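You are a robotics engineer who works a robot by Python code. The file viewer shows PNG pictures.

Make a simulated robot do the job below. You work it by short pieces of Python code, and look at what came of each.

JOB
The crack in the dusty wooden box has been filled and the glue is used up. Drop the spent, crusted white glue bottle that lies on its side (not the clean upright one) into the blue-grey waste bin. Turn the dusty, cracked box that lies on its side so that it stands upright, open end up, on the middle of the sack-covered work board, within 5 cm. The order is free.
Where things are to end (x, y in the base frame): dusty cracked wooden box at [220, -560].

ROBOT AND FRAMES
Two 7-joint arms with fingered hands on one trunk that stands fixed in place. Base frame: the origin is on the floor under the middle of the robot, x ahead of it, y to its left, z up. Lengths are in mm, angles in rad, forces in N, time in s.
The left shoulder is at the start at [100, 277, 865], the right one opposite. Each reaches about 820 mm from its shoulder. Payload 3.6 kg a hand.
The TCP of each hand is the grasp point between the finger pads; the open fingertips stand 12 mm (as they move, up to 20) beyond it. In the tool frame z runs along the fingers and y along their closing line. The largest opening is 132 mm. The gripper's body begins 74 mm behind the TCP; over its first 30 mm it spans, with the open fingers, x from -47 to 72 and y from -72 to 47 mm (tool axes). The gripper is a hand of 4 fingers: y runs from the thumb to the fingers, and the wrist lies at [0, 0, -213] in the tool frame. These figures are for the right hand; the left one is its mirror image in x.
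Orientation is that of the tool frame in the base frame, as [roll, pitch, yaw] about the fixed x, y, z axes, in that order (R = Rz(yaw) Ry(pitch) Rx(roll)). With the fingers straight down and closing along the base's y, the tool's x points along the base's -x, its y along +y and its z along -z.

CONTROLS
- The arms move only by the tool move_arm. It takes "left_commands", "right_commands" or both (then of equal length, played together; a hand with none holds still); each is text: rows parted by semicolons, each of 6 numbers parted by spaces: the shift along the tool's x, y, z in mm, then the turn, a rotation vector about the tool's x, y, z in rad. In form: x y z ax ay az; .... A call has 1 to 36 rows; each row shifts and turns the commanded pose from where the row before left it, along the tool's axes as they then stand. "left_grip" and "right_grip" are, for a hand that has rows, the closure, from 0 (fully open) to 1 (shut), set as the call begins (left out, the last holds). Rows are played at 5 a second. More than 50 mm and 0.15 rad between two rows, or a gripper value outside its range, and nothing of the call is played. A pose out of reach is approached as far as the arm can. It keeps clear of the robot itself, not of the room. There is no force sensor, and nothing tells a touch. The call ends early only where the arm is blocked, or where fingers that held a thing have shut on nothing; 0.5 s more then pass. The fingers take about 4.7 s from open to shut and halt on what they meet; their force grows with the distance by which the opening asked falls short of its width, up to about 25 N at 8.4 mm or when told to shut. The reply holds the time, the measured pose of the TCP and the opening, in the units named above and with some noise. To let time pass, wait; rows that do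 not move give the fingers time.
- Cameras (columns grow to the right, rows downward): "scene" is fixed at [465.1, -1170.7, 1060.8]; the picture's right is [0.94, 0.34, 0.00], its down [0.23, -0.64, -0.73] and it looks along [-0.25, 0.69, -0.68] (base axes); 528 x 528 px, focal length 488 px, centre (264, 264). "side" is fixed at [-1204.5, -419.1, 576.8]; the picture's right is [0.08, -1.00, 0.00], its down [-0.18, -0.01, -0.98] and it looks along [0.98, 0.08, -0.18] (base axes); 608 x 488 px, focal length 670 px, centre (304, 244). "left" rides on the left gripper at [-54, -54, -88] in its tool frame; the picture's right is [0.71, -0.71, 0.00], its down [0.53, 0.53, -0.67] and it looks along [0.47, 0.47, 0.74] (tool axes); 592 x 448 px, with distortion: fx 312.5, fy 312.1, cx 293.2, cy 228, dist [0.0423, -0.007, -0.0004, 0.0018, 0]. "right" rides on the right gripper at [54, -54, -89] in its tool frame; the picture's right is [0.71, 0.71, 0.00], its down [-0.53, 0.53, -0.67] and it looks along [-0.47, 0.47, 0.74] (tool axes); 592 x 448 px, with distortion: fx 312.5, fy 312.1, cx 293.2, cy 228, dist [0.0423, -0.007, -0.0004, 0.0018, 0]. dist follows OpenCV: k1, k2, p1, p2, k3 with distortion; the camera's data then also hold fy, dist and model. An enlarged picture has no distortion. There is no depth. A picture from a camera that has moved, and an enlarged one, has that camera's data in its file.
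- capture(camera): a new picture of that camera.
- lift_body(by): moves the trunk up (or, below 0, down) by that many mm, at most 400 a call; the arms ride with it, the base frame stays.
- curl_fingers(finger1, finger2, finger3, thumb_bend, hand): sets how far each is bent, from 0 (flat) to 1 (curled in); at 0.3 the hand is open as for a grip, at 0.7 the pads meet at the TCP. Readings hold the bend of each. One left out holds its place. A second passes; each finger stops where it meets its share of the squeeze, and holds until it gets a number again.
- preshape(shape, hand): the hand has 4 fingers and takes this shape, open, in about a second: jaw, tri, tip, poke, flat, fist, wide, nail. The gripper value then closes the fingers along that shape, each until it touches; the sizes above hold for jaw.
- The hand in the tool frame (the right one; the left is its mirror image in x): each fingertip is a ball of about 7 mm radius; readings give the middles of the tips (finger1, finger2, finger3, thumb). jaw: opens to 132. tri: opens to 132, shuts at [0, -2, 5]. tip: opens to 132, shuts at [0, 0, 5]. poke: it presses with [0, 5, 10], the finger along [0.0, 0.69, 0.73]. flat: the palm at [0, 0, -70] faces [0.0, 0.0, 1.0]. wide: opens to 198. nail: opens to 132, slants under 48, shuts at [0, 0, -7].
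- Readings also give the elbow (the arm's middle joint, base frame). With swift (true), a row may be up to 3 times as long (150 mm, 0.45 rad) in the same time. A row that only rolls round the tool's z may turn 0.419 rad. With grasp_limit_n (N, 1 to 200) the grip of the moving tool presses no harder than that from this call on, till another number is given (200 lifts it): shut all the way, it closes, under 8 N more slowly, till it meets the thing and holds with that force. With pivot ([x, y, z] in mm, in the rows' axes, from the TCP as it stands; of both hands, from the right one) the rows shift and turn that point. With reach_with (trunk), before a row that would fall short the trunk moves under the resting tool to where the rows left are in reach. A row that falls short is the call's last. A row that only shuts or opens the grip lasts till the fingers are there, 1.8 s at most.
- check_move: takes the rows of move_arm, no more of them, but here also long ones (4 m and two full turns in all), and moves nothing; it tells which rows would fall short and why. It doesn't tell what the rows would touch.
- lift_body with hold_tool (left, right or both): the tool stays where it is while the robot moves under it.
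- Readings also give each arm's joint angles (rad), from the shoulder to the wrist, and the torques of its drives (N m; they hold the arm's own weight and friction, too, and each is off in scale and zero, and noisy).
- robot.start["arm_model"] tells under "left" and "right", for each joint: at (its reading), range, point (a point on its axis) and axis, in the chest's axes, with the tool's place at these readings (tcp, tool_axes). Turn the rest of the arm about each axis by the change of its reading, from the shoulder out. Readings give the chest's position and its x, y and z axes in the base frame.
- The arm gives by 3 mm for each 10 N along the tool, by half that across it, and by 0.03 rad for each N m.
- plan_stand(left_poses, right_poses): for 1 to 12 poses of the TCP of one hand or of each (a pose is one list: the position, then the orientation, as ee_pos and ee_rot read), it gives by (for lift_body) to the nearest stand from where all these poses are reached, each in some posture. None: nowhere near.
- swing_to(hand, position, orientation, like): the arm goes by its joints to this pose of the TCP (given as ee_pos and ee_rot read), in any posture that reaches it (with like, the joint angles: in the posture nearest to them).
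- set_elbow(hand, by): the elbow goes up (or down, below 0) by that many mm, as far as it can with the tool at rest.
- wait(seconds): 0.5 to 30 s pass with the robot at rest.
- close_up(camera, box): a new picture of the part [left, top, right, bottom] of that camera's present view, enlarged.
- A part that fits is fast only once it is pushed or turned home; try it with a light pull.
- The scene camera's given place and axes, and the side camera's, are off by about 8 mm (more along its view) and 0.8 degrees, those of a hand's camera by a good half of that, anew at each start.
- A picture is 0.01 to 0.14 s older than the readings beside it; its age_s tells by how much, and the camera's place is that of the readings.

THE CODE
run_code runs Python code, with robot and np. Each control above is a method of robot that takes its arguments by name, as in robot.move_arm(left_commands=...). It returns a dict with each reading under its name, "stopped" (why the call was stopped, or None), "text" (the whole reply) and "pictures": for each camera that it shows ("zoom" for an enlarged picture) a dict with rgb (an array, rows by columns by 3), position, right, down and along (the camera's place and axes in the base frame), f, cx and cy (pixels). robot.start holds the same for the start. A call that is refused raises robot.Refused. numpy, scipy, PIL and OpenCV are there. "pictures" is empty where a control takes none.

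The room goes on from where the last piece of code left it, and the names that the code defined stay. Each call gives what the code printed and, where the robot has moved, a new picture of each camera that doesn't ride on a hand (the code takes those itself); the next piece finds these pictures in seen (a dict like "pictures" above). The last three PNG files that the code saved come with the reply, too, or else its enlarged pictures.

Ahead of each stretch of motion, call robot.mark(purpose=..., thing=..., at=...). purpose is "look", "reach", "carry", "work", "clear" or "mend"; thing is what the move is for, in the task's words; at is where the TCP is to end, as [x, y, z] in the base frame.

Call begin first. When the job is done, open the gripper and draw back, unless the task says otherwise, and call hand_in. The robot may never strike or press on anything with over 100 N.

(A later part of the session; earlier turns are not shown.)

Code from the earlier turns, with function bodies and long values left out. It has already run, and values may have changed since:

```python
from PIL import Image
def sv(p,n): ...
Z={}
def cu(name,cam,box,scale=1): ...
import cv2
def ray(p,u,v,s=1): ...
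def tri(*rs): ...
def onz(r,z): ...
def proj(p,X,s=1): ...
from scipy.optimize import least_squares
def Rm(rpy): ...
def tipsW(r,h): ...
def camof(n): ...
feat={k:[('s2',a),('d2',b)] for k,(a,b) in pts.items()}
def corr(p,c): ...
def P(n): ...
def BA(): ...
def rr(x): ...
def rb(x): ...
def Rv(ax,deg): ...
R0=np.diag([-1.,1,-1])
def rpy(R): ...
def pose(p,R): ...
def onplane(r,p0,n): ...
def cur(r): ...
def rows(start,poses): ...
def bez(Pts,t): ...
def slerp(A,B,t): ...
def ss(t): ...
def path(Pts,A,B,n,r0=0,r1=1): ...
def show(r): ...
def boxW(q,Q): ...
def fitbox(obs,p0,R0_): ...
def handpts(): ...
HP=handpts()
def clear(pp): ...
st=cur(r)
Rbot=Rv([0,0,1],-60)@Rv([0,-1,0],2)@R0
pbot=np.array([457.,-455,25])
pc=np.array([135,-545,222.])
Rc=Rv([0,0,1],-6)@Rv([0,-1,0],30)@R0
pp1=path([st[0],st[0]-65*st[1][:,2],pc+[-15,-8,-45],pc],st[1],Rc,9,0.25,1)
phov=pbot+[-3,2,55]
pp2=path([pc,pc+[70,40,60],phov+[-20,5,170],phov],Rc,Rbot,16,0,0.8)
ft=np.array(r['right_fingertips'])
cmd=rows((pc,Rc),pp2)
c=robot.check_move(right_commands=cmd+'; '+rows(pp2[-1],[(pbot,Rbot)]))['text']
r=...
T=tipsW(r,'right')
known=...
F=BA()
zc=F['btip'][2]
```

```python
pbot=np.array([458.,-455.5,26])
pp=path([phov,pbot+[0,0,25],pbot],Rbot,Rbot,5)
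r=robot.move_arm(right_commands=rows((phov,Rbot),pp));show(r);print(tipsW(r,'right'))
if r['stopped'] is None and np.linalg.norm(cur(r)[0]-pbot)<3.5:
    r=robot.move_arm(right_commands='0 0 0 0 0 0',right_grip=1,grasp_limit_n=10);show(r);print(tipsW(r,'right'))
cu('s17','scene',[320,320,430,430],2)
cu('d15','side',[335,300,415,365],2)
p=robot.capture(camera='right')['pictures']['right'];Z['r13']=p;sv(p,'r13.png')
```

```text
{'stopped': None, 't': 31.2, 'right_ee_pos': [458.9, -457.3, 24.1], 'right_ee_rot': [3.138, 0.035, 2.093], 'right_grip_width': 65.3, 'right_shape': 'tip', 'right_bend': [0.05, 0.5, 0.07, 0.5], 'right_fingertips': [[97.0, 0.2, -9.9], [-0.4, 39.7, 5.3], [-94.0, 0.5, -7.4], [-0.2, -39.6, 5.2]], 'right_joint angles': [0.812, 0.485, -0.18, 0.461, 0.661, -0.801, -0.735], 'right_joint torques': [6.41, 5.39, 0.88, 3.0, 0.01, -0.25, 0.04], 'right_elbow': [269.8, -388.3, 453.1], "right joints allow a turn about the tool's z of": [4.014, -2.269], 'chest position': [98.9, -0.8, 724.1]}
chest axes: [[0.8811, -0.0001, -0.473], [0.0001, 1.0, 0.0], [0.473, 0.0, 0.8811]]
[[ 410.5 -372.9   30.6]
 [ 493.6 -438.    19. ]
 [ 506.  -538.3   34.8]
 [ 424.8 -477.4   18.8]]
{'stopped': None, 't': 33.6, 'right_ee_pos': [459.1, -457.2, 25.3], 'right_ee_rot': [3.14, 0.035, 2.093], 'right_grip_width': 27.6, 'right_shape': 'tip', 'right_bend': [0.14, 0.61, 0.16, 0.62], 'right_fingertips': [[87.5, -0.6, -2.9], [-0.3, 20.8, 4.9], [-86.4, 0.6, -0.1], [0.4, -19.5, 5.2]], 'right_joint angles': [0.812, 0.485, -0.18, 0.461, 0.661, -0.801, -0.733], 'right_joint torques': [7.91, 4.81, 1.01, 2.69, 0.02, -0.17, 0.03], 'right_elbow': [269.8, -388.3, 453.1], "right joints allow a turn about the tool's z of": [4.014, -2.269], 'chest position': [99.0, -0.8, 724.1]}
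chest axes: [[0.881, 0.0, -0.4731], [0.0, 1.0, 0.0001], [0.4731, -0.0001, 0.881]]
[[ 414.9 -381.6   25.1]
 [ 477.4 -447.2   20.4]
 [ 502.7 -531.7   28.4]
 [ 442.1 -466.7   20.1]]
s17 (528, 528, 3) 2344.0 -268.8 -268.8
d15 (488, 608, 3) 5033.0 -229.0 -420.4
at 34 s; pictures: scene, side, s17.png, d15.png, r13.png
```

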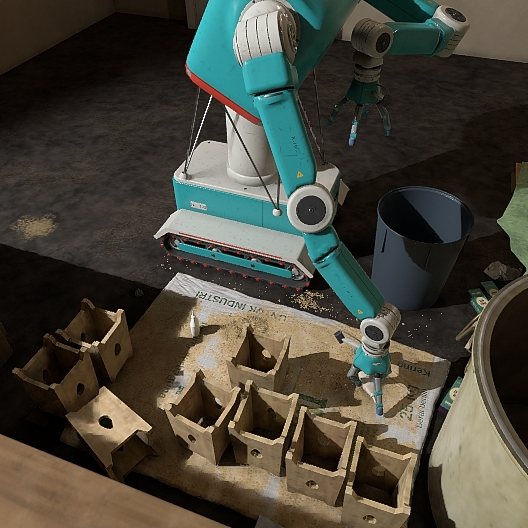

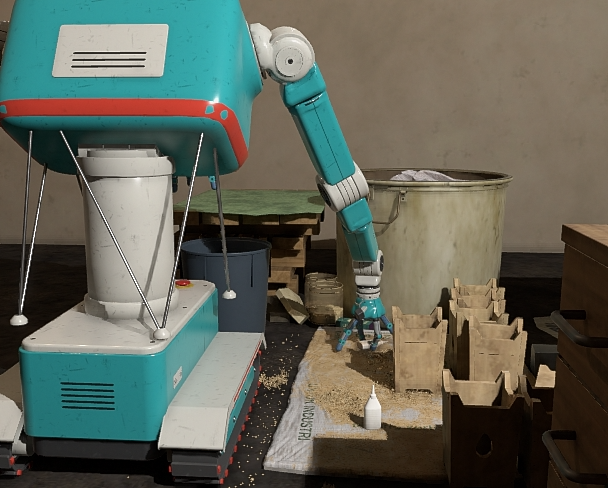

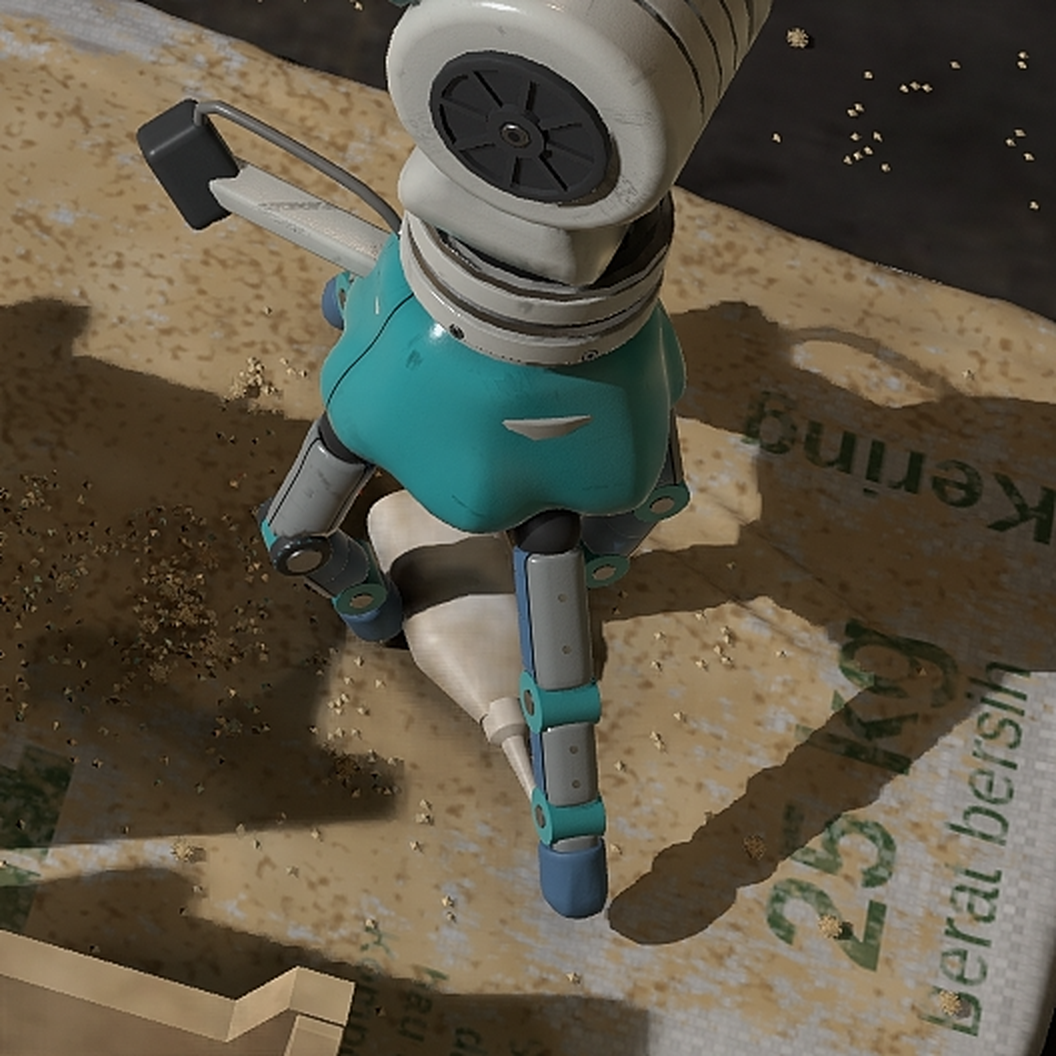

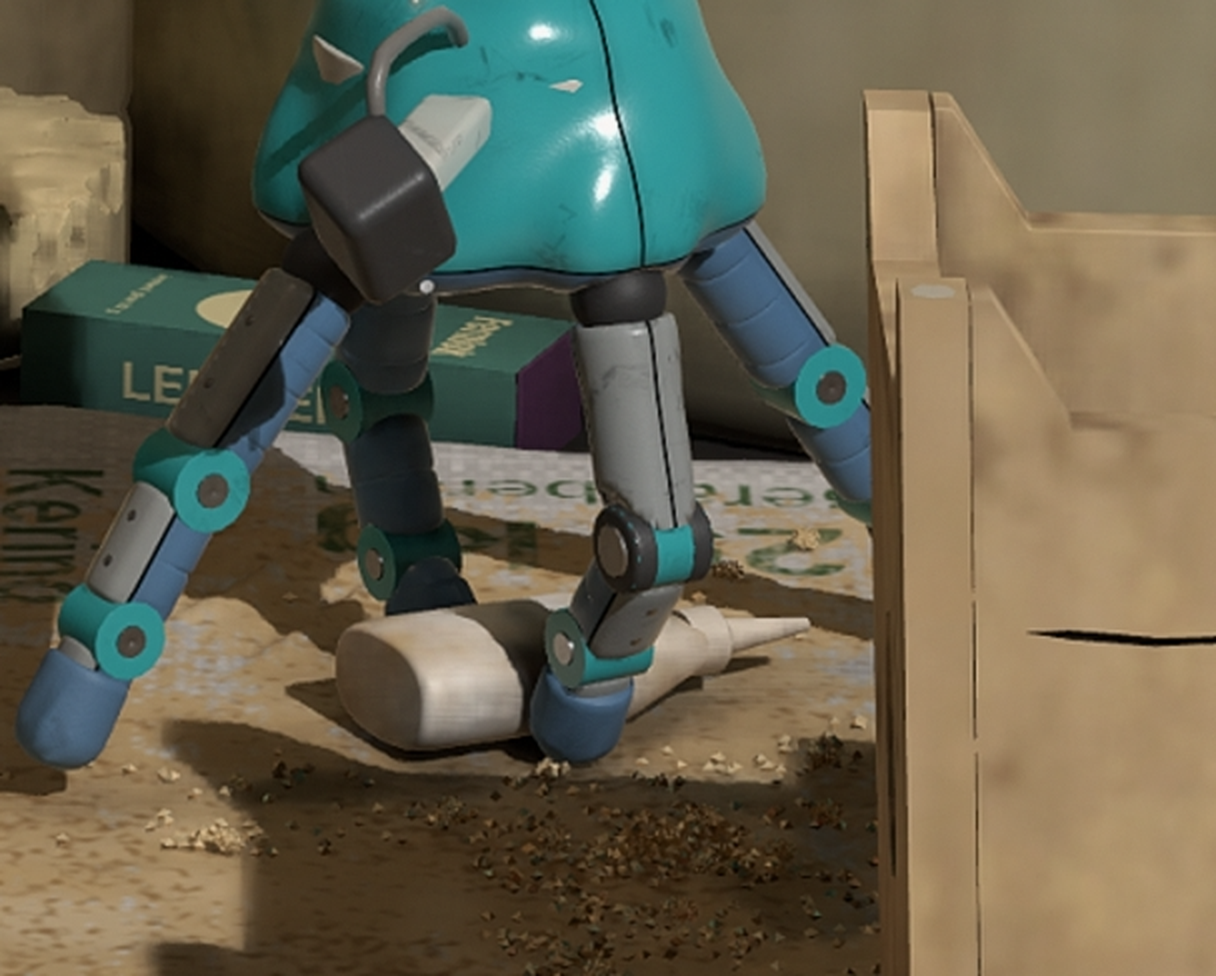

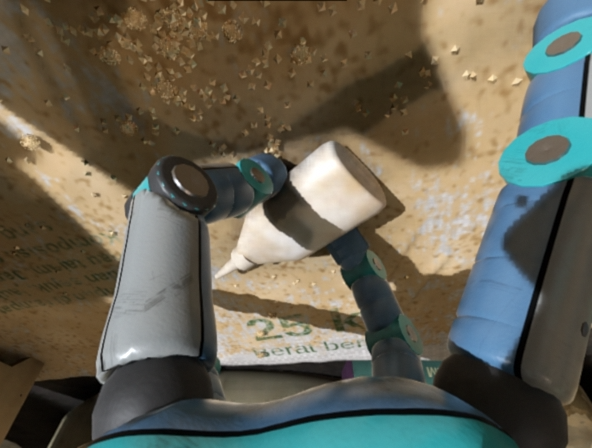

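```python
s=least_squares(rr,[500,-100,270,110]);print('bin',s.x);BIN=s.x
pbin=np.array([BIN[0],BIN[1]-5,BIN[2]+22]);Rbin=Rv([0,0,1],-55)@R0
pp=path([pbot,pbot+[-8,5,260],[478,-380,400],pbin+[-3,-90,85],pbin],Rbot,Rbin,22)
def rimclear(q,Q):
    W=q+np.vstack([HP[:,:3],[[0,0,10],[-62,0,10]]])@Q.T
    return round(float((np.hypot(np.linalg.norm(W[:,:2]-BIN[:2],axis=1)-BIN[3],np.maximum(W[:,2]-BIN[2],0))-np.r_[HP[:,3],8,8]).min()))
cl=[rimclear(*a) for a in pp];print(cl)
cmd=rows((pbot,Rbot),pp);c=robot.check_move(right_commands=cmd)['text'];print(c)
if c.startswith('every') and min(cl)>20:
    robot.mark(purpose='carry',thing='spent white glue bottle',at=pbin.round().tolist())
    r=robot.move_arm(right_commands=cmd);show(r)
    cu('s18','scene',[350,120,510,280],2)
    p=robot.capture(camera='right')['pictures']['right'];Z['r14']=p;sv(p,'r14.png')
```

```text
bin [494.1 -81.6 270.6 119.9]
[175, 175, 175, 174, 172, 169, 163, 154, 140, 121, 103, 90, 83, 74, 66, 59, 47, 38, 37, 33, 29, 28]
every row is in reach
right fingertips at the last pose, as now bent (base frame): [[447.0, -18.0, 294.0], [513.0, -76.0, 287.0], [545.0, -159.0, 293.0], [481.0, -99.0, 287.0]]
{'stopped': None, 't': 38.4, 'right_ee_pos': [495.9, -89.7, 292.6], 'right_ee_rot': [3.141, 0.0, 2.178], 'right_grip_width': 27.6, 'right_shape': 'tip', 'right_bend': [0.27, 0.61, 0.17, 0.62], 'right_fingertips': [[76.1, 0.0, 4.2], [-0.3, 20.8, 4.9], [-85.3, 0.0, 0.3], [0.4, -19.5, 5.2]], 'right_joint angles': [1.161, 0.476, -0.885, 1.625, 0.78, -1.676, 0.518], 'right_joint torques': [11.48, 1.89, 3.53, 4.37, 0.05, -0.11, 0.01], 'right_elbow': [354.9, -340.7, 497.9], "right joints allow a turn about the tool's z of": [3.142, -3.84], 'chest position': [100.2, 1.3, 723.5]}
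chest axes: [[0.8815, 0.0, -0.4722], [0.0, 1.0, 0.0], [0.4722, 0.0, 0.8815]]
s18 (528, 528, 3) 1611.5 -283.8 475.2
at 38 s; pictures: scene, side, s18.png, r14.png
```

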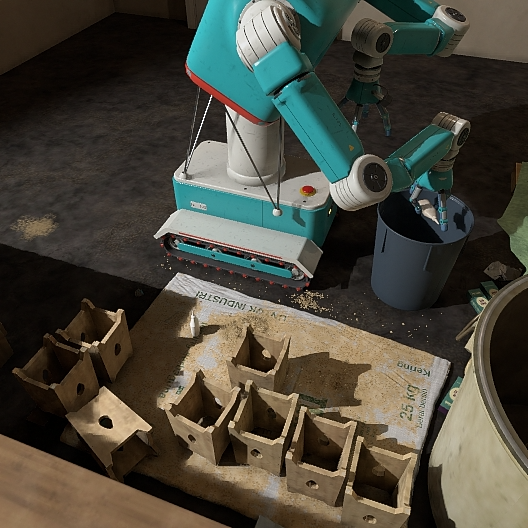

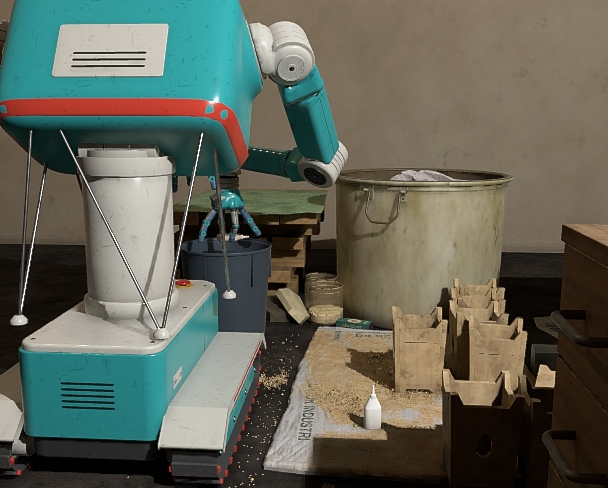

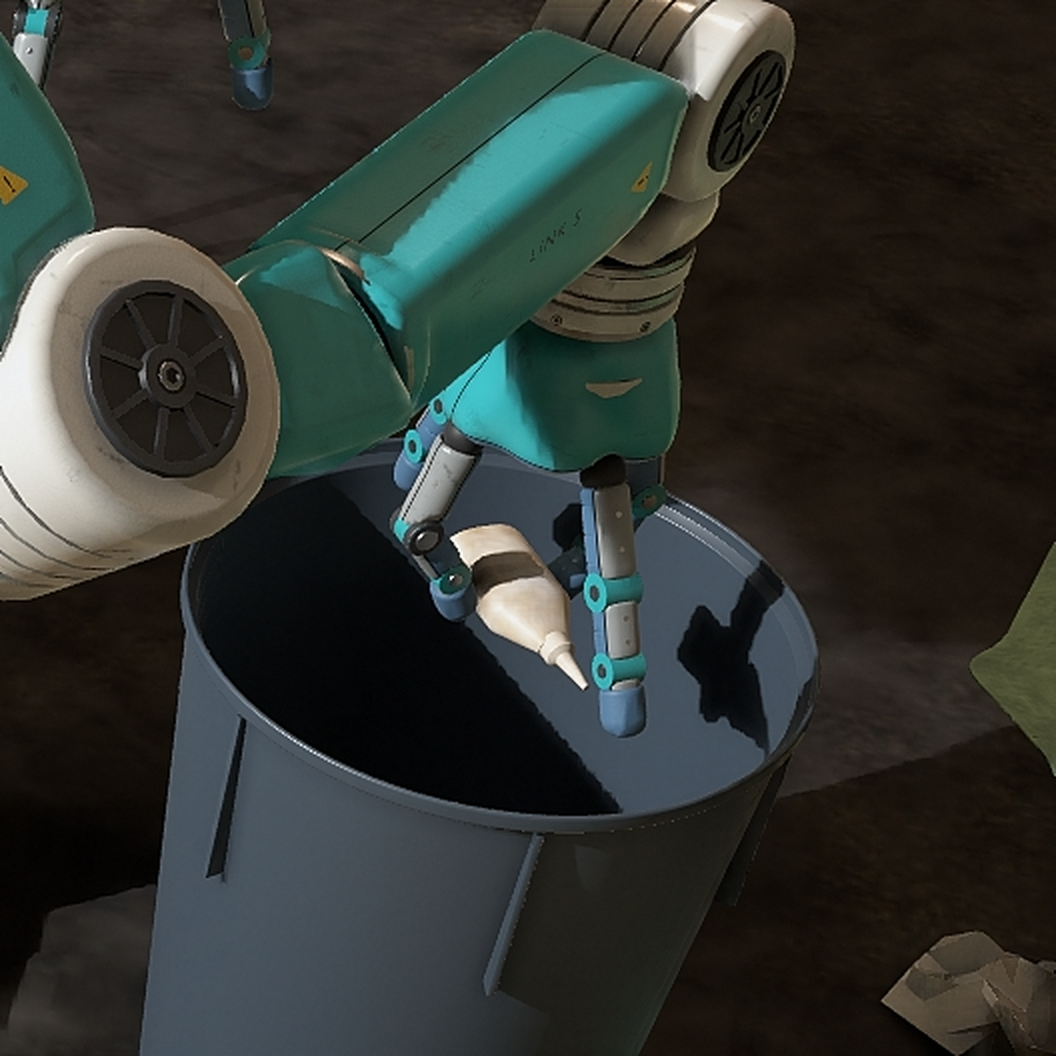

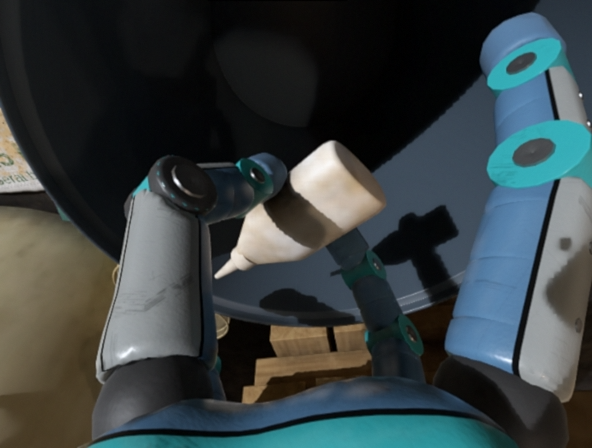

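```python
pend=pbin+[0,-70,110]
robot.mark(purpose='clear',thing='spent white glue bottle',at=pend.round().tolist())
r=robot.move_arm(right_commands='0 0 0 0 0 0',right_grip=0);show(r)
p=robot.capture(camera='right')['pictures']['right'];Z['r15']=p
Image.fromarray((255*(p['rgb']/255.)**0.6).astype('uint8')).save('r15.png')
```

```text
{'stopped': None, 't': 40.4, 'right_ee_pos': [495.8, -90.0, 292.7], 'right_ee_rot': [3.141, 0.0, 2.178], 'right_grip_width': 131.2, 'right_shape': 'tip', 'right_bend': [0.06, 0.3, 0.08, 0.3], 'right_fingertips': [[96.1, 0.4, -9.4], [0.1, 72.5, 5.3], [-93.0, -0.3, -6.0], [0.3, -72.9, 6.7]], 'right_joint angles': [1.159, 0.476, -0.885, 1.627, 0.78, -1.674, 0.518], 'right_joint torques': [11.31, 1.65, 3.5, 4.03, 0.09, -0.17, 0.02], 'right_elbow': [354.9, -340.7, 497.9], "right joints allow a turn about the tool's z of": [3.142, -3.84], 'chest position': [100.2, 1.3, 723.5]}
chest axes: [[0.8815, 0.0, -0.4722], [0.0, 1.0, 0.0], [0.4722, 0.0, 0.8815]]
at 40 s; pictures: scene, side, r15.png
```

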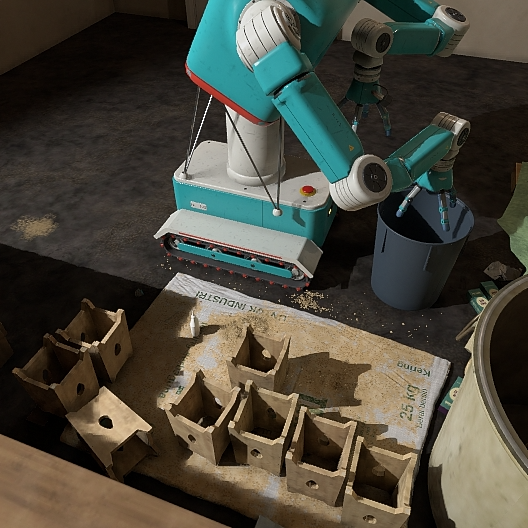

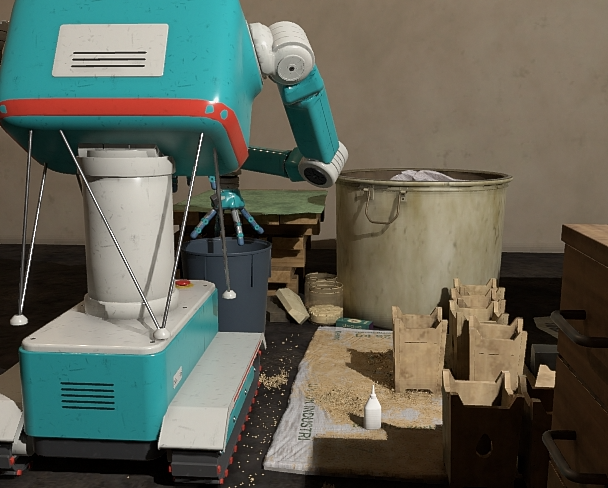

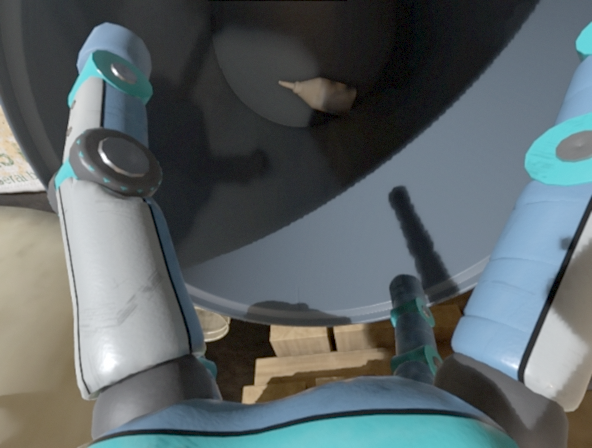

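```python
pp=path([pbin,pbin+[0,-15,70],pend],Rbin,Rbin,6)
cmd=rows((pbin,Rbin),pp);c=robot.check_move(right_commands=cmd)['text'];print(c)
if c.startswith('every'):
    r=robot.move_arm(right_commands=cmd);show(r)
cu('s19','scene',[180,290,320,430],2)
print('box top centre',np.mean([onz(ray(P('s19'),*uv,2),179) for uv in [(490,243),(838,344),(347,523),(713,642)]],0))
a=robot.capture(camera='scene')['pictures']['scene']['rgb'];b=robot.capture(camera='side')['pictures']['side']['rgb']
Image.fromarray(np.hstack([Z['s0']['rgb'],a,cv2.absdiff(a,Z['s0']['rgb'])])).save('cmp1.png')
Image.fromarray(np.hstack([b,cv2.absdiff(b,Z['d0']['rgb'])])).save('cmp2.png')
```

```text
every row is in reach
right fingertips at the last pose, as now bent (base frame): [[441.0, -79.0, 411.0], [555.0, -117.0, 397.0], [549.0, -234.0, 408.0], [436.0, -200.0, 396.0]]
{'stopped': None, 't': 42.0, 'right_ee_pos': [496.0, -158.6, 402.8], 'right_ee_rot': [3.141, 0.0, 2.178], 'right_grip_width': 131.2, 'right_shape': 'tip', 'right_bend': [0.06, 0.3, 0.08, 0.3], 'right_fingertips': [[96.1, 0.4, -9.4], [0.1, 72.5, 5.3], [-93.0, -0.3, -6.0], [0.3, -72.9, 6.7]], 'right_joint angles': [1.306, 0.806, -0.864, 1.939, 1.122, -1.761, 0.639], 'right_joint torques': [11.48, 3.28, 4.71, 2.59, 0.1, -0.2, 0.0], 'right_elbow': [378.5, -419.9, 577.5], "right joints allow a turn about the tool's z of": [2.443, -3.665], 'chest position': [100.2, 1.3, 723.3]}
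chest axes: [[0.8814, 0.0001, -0.4724], [0.0, 1.0, 0.0001], [0.4724, -0.0001, 0.8814]]
s19 (528, 528, 3) 1841.7 316.8 -98.1
box top centre [ 220.4 -559.8  179. ]
at 42 s; pictures: scene, side, s19.png, cmp1.png, cmp2.png
```

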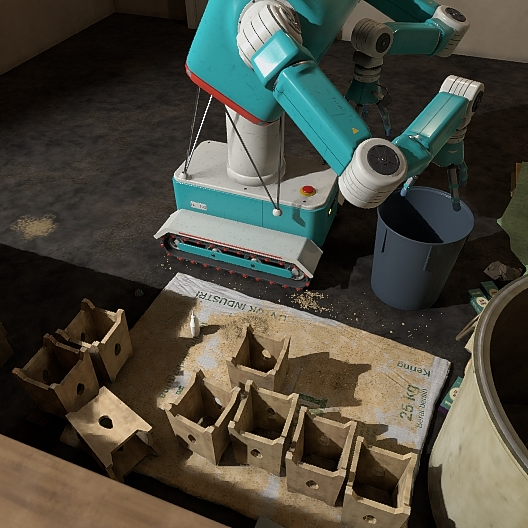

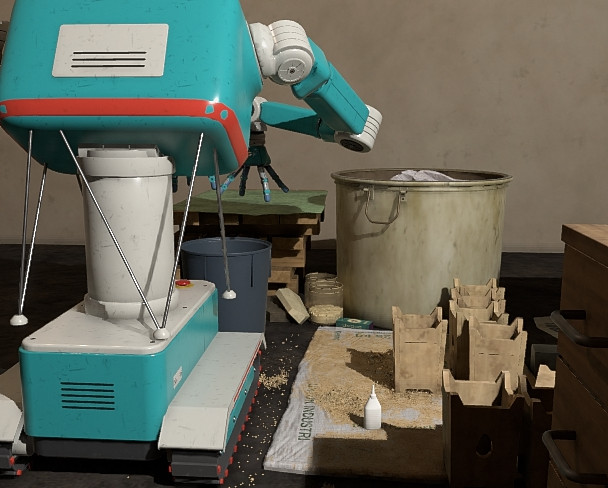

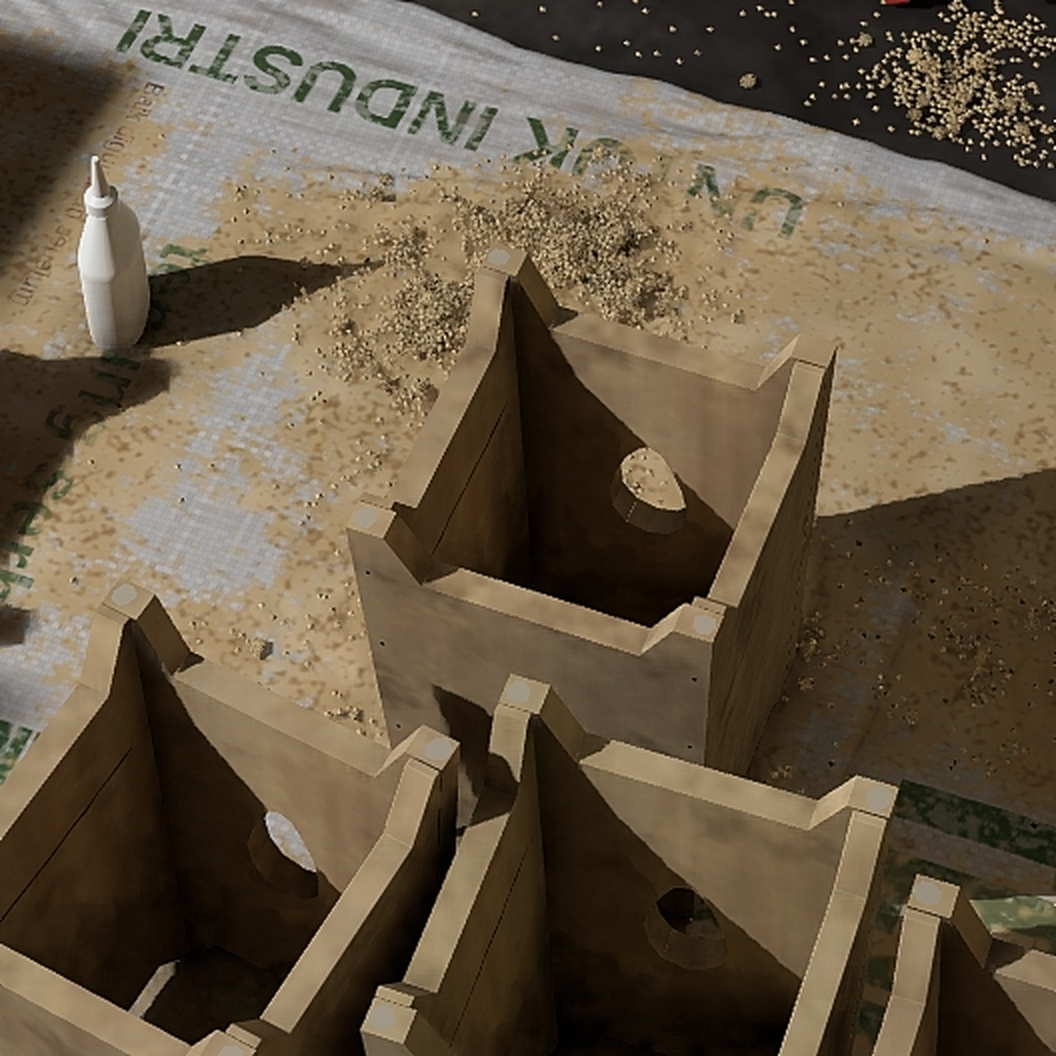

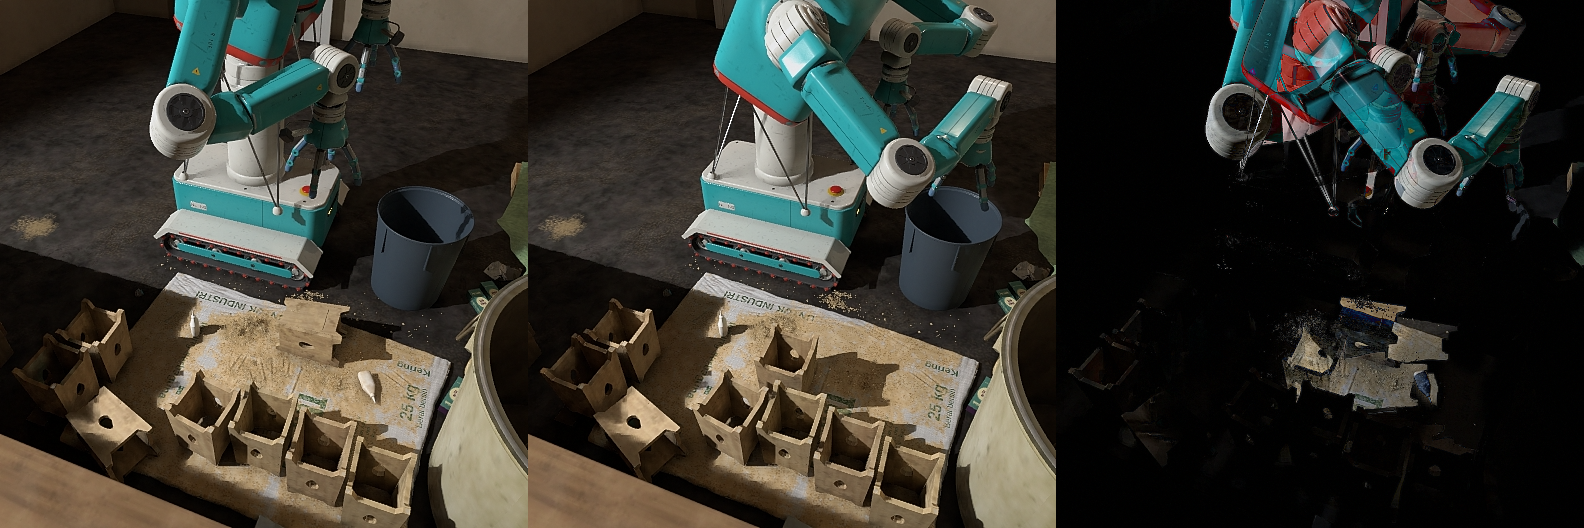

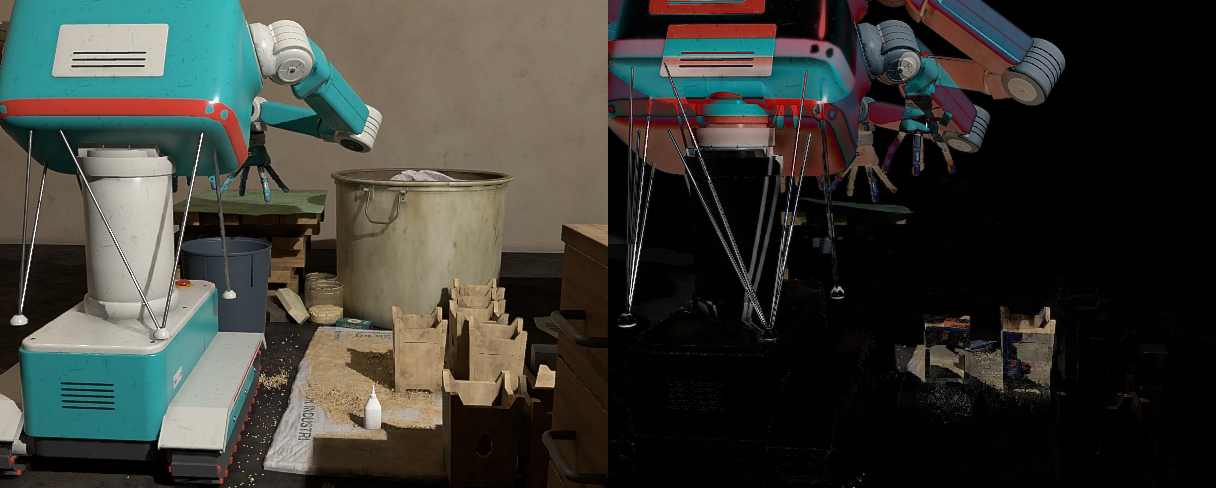

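Request:
hand_in()

```text
Handed in.
```

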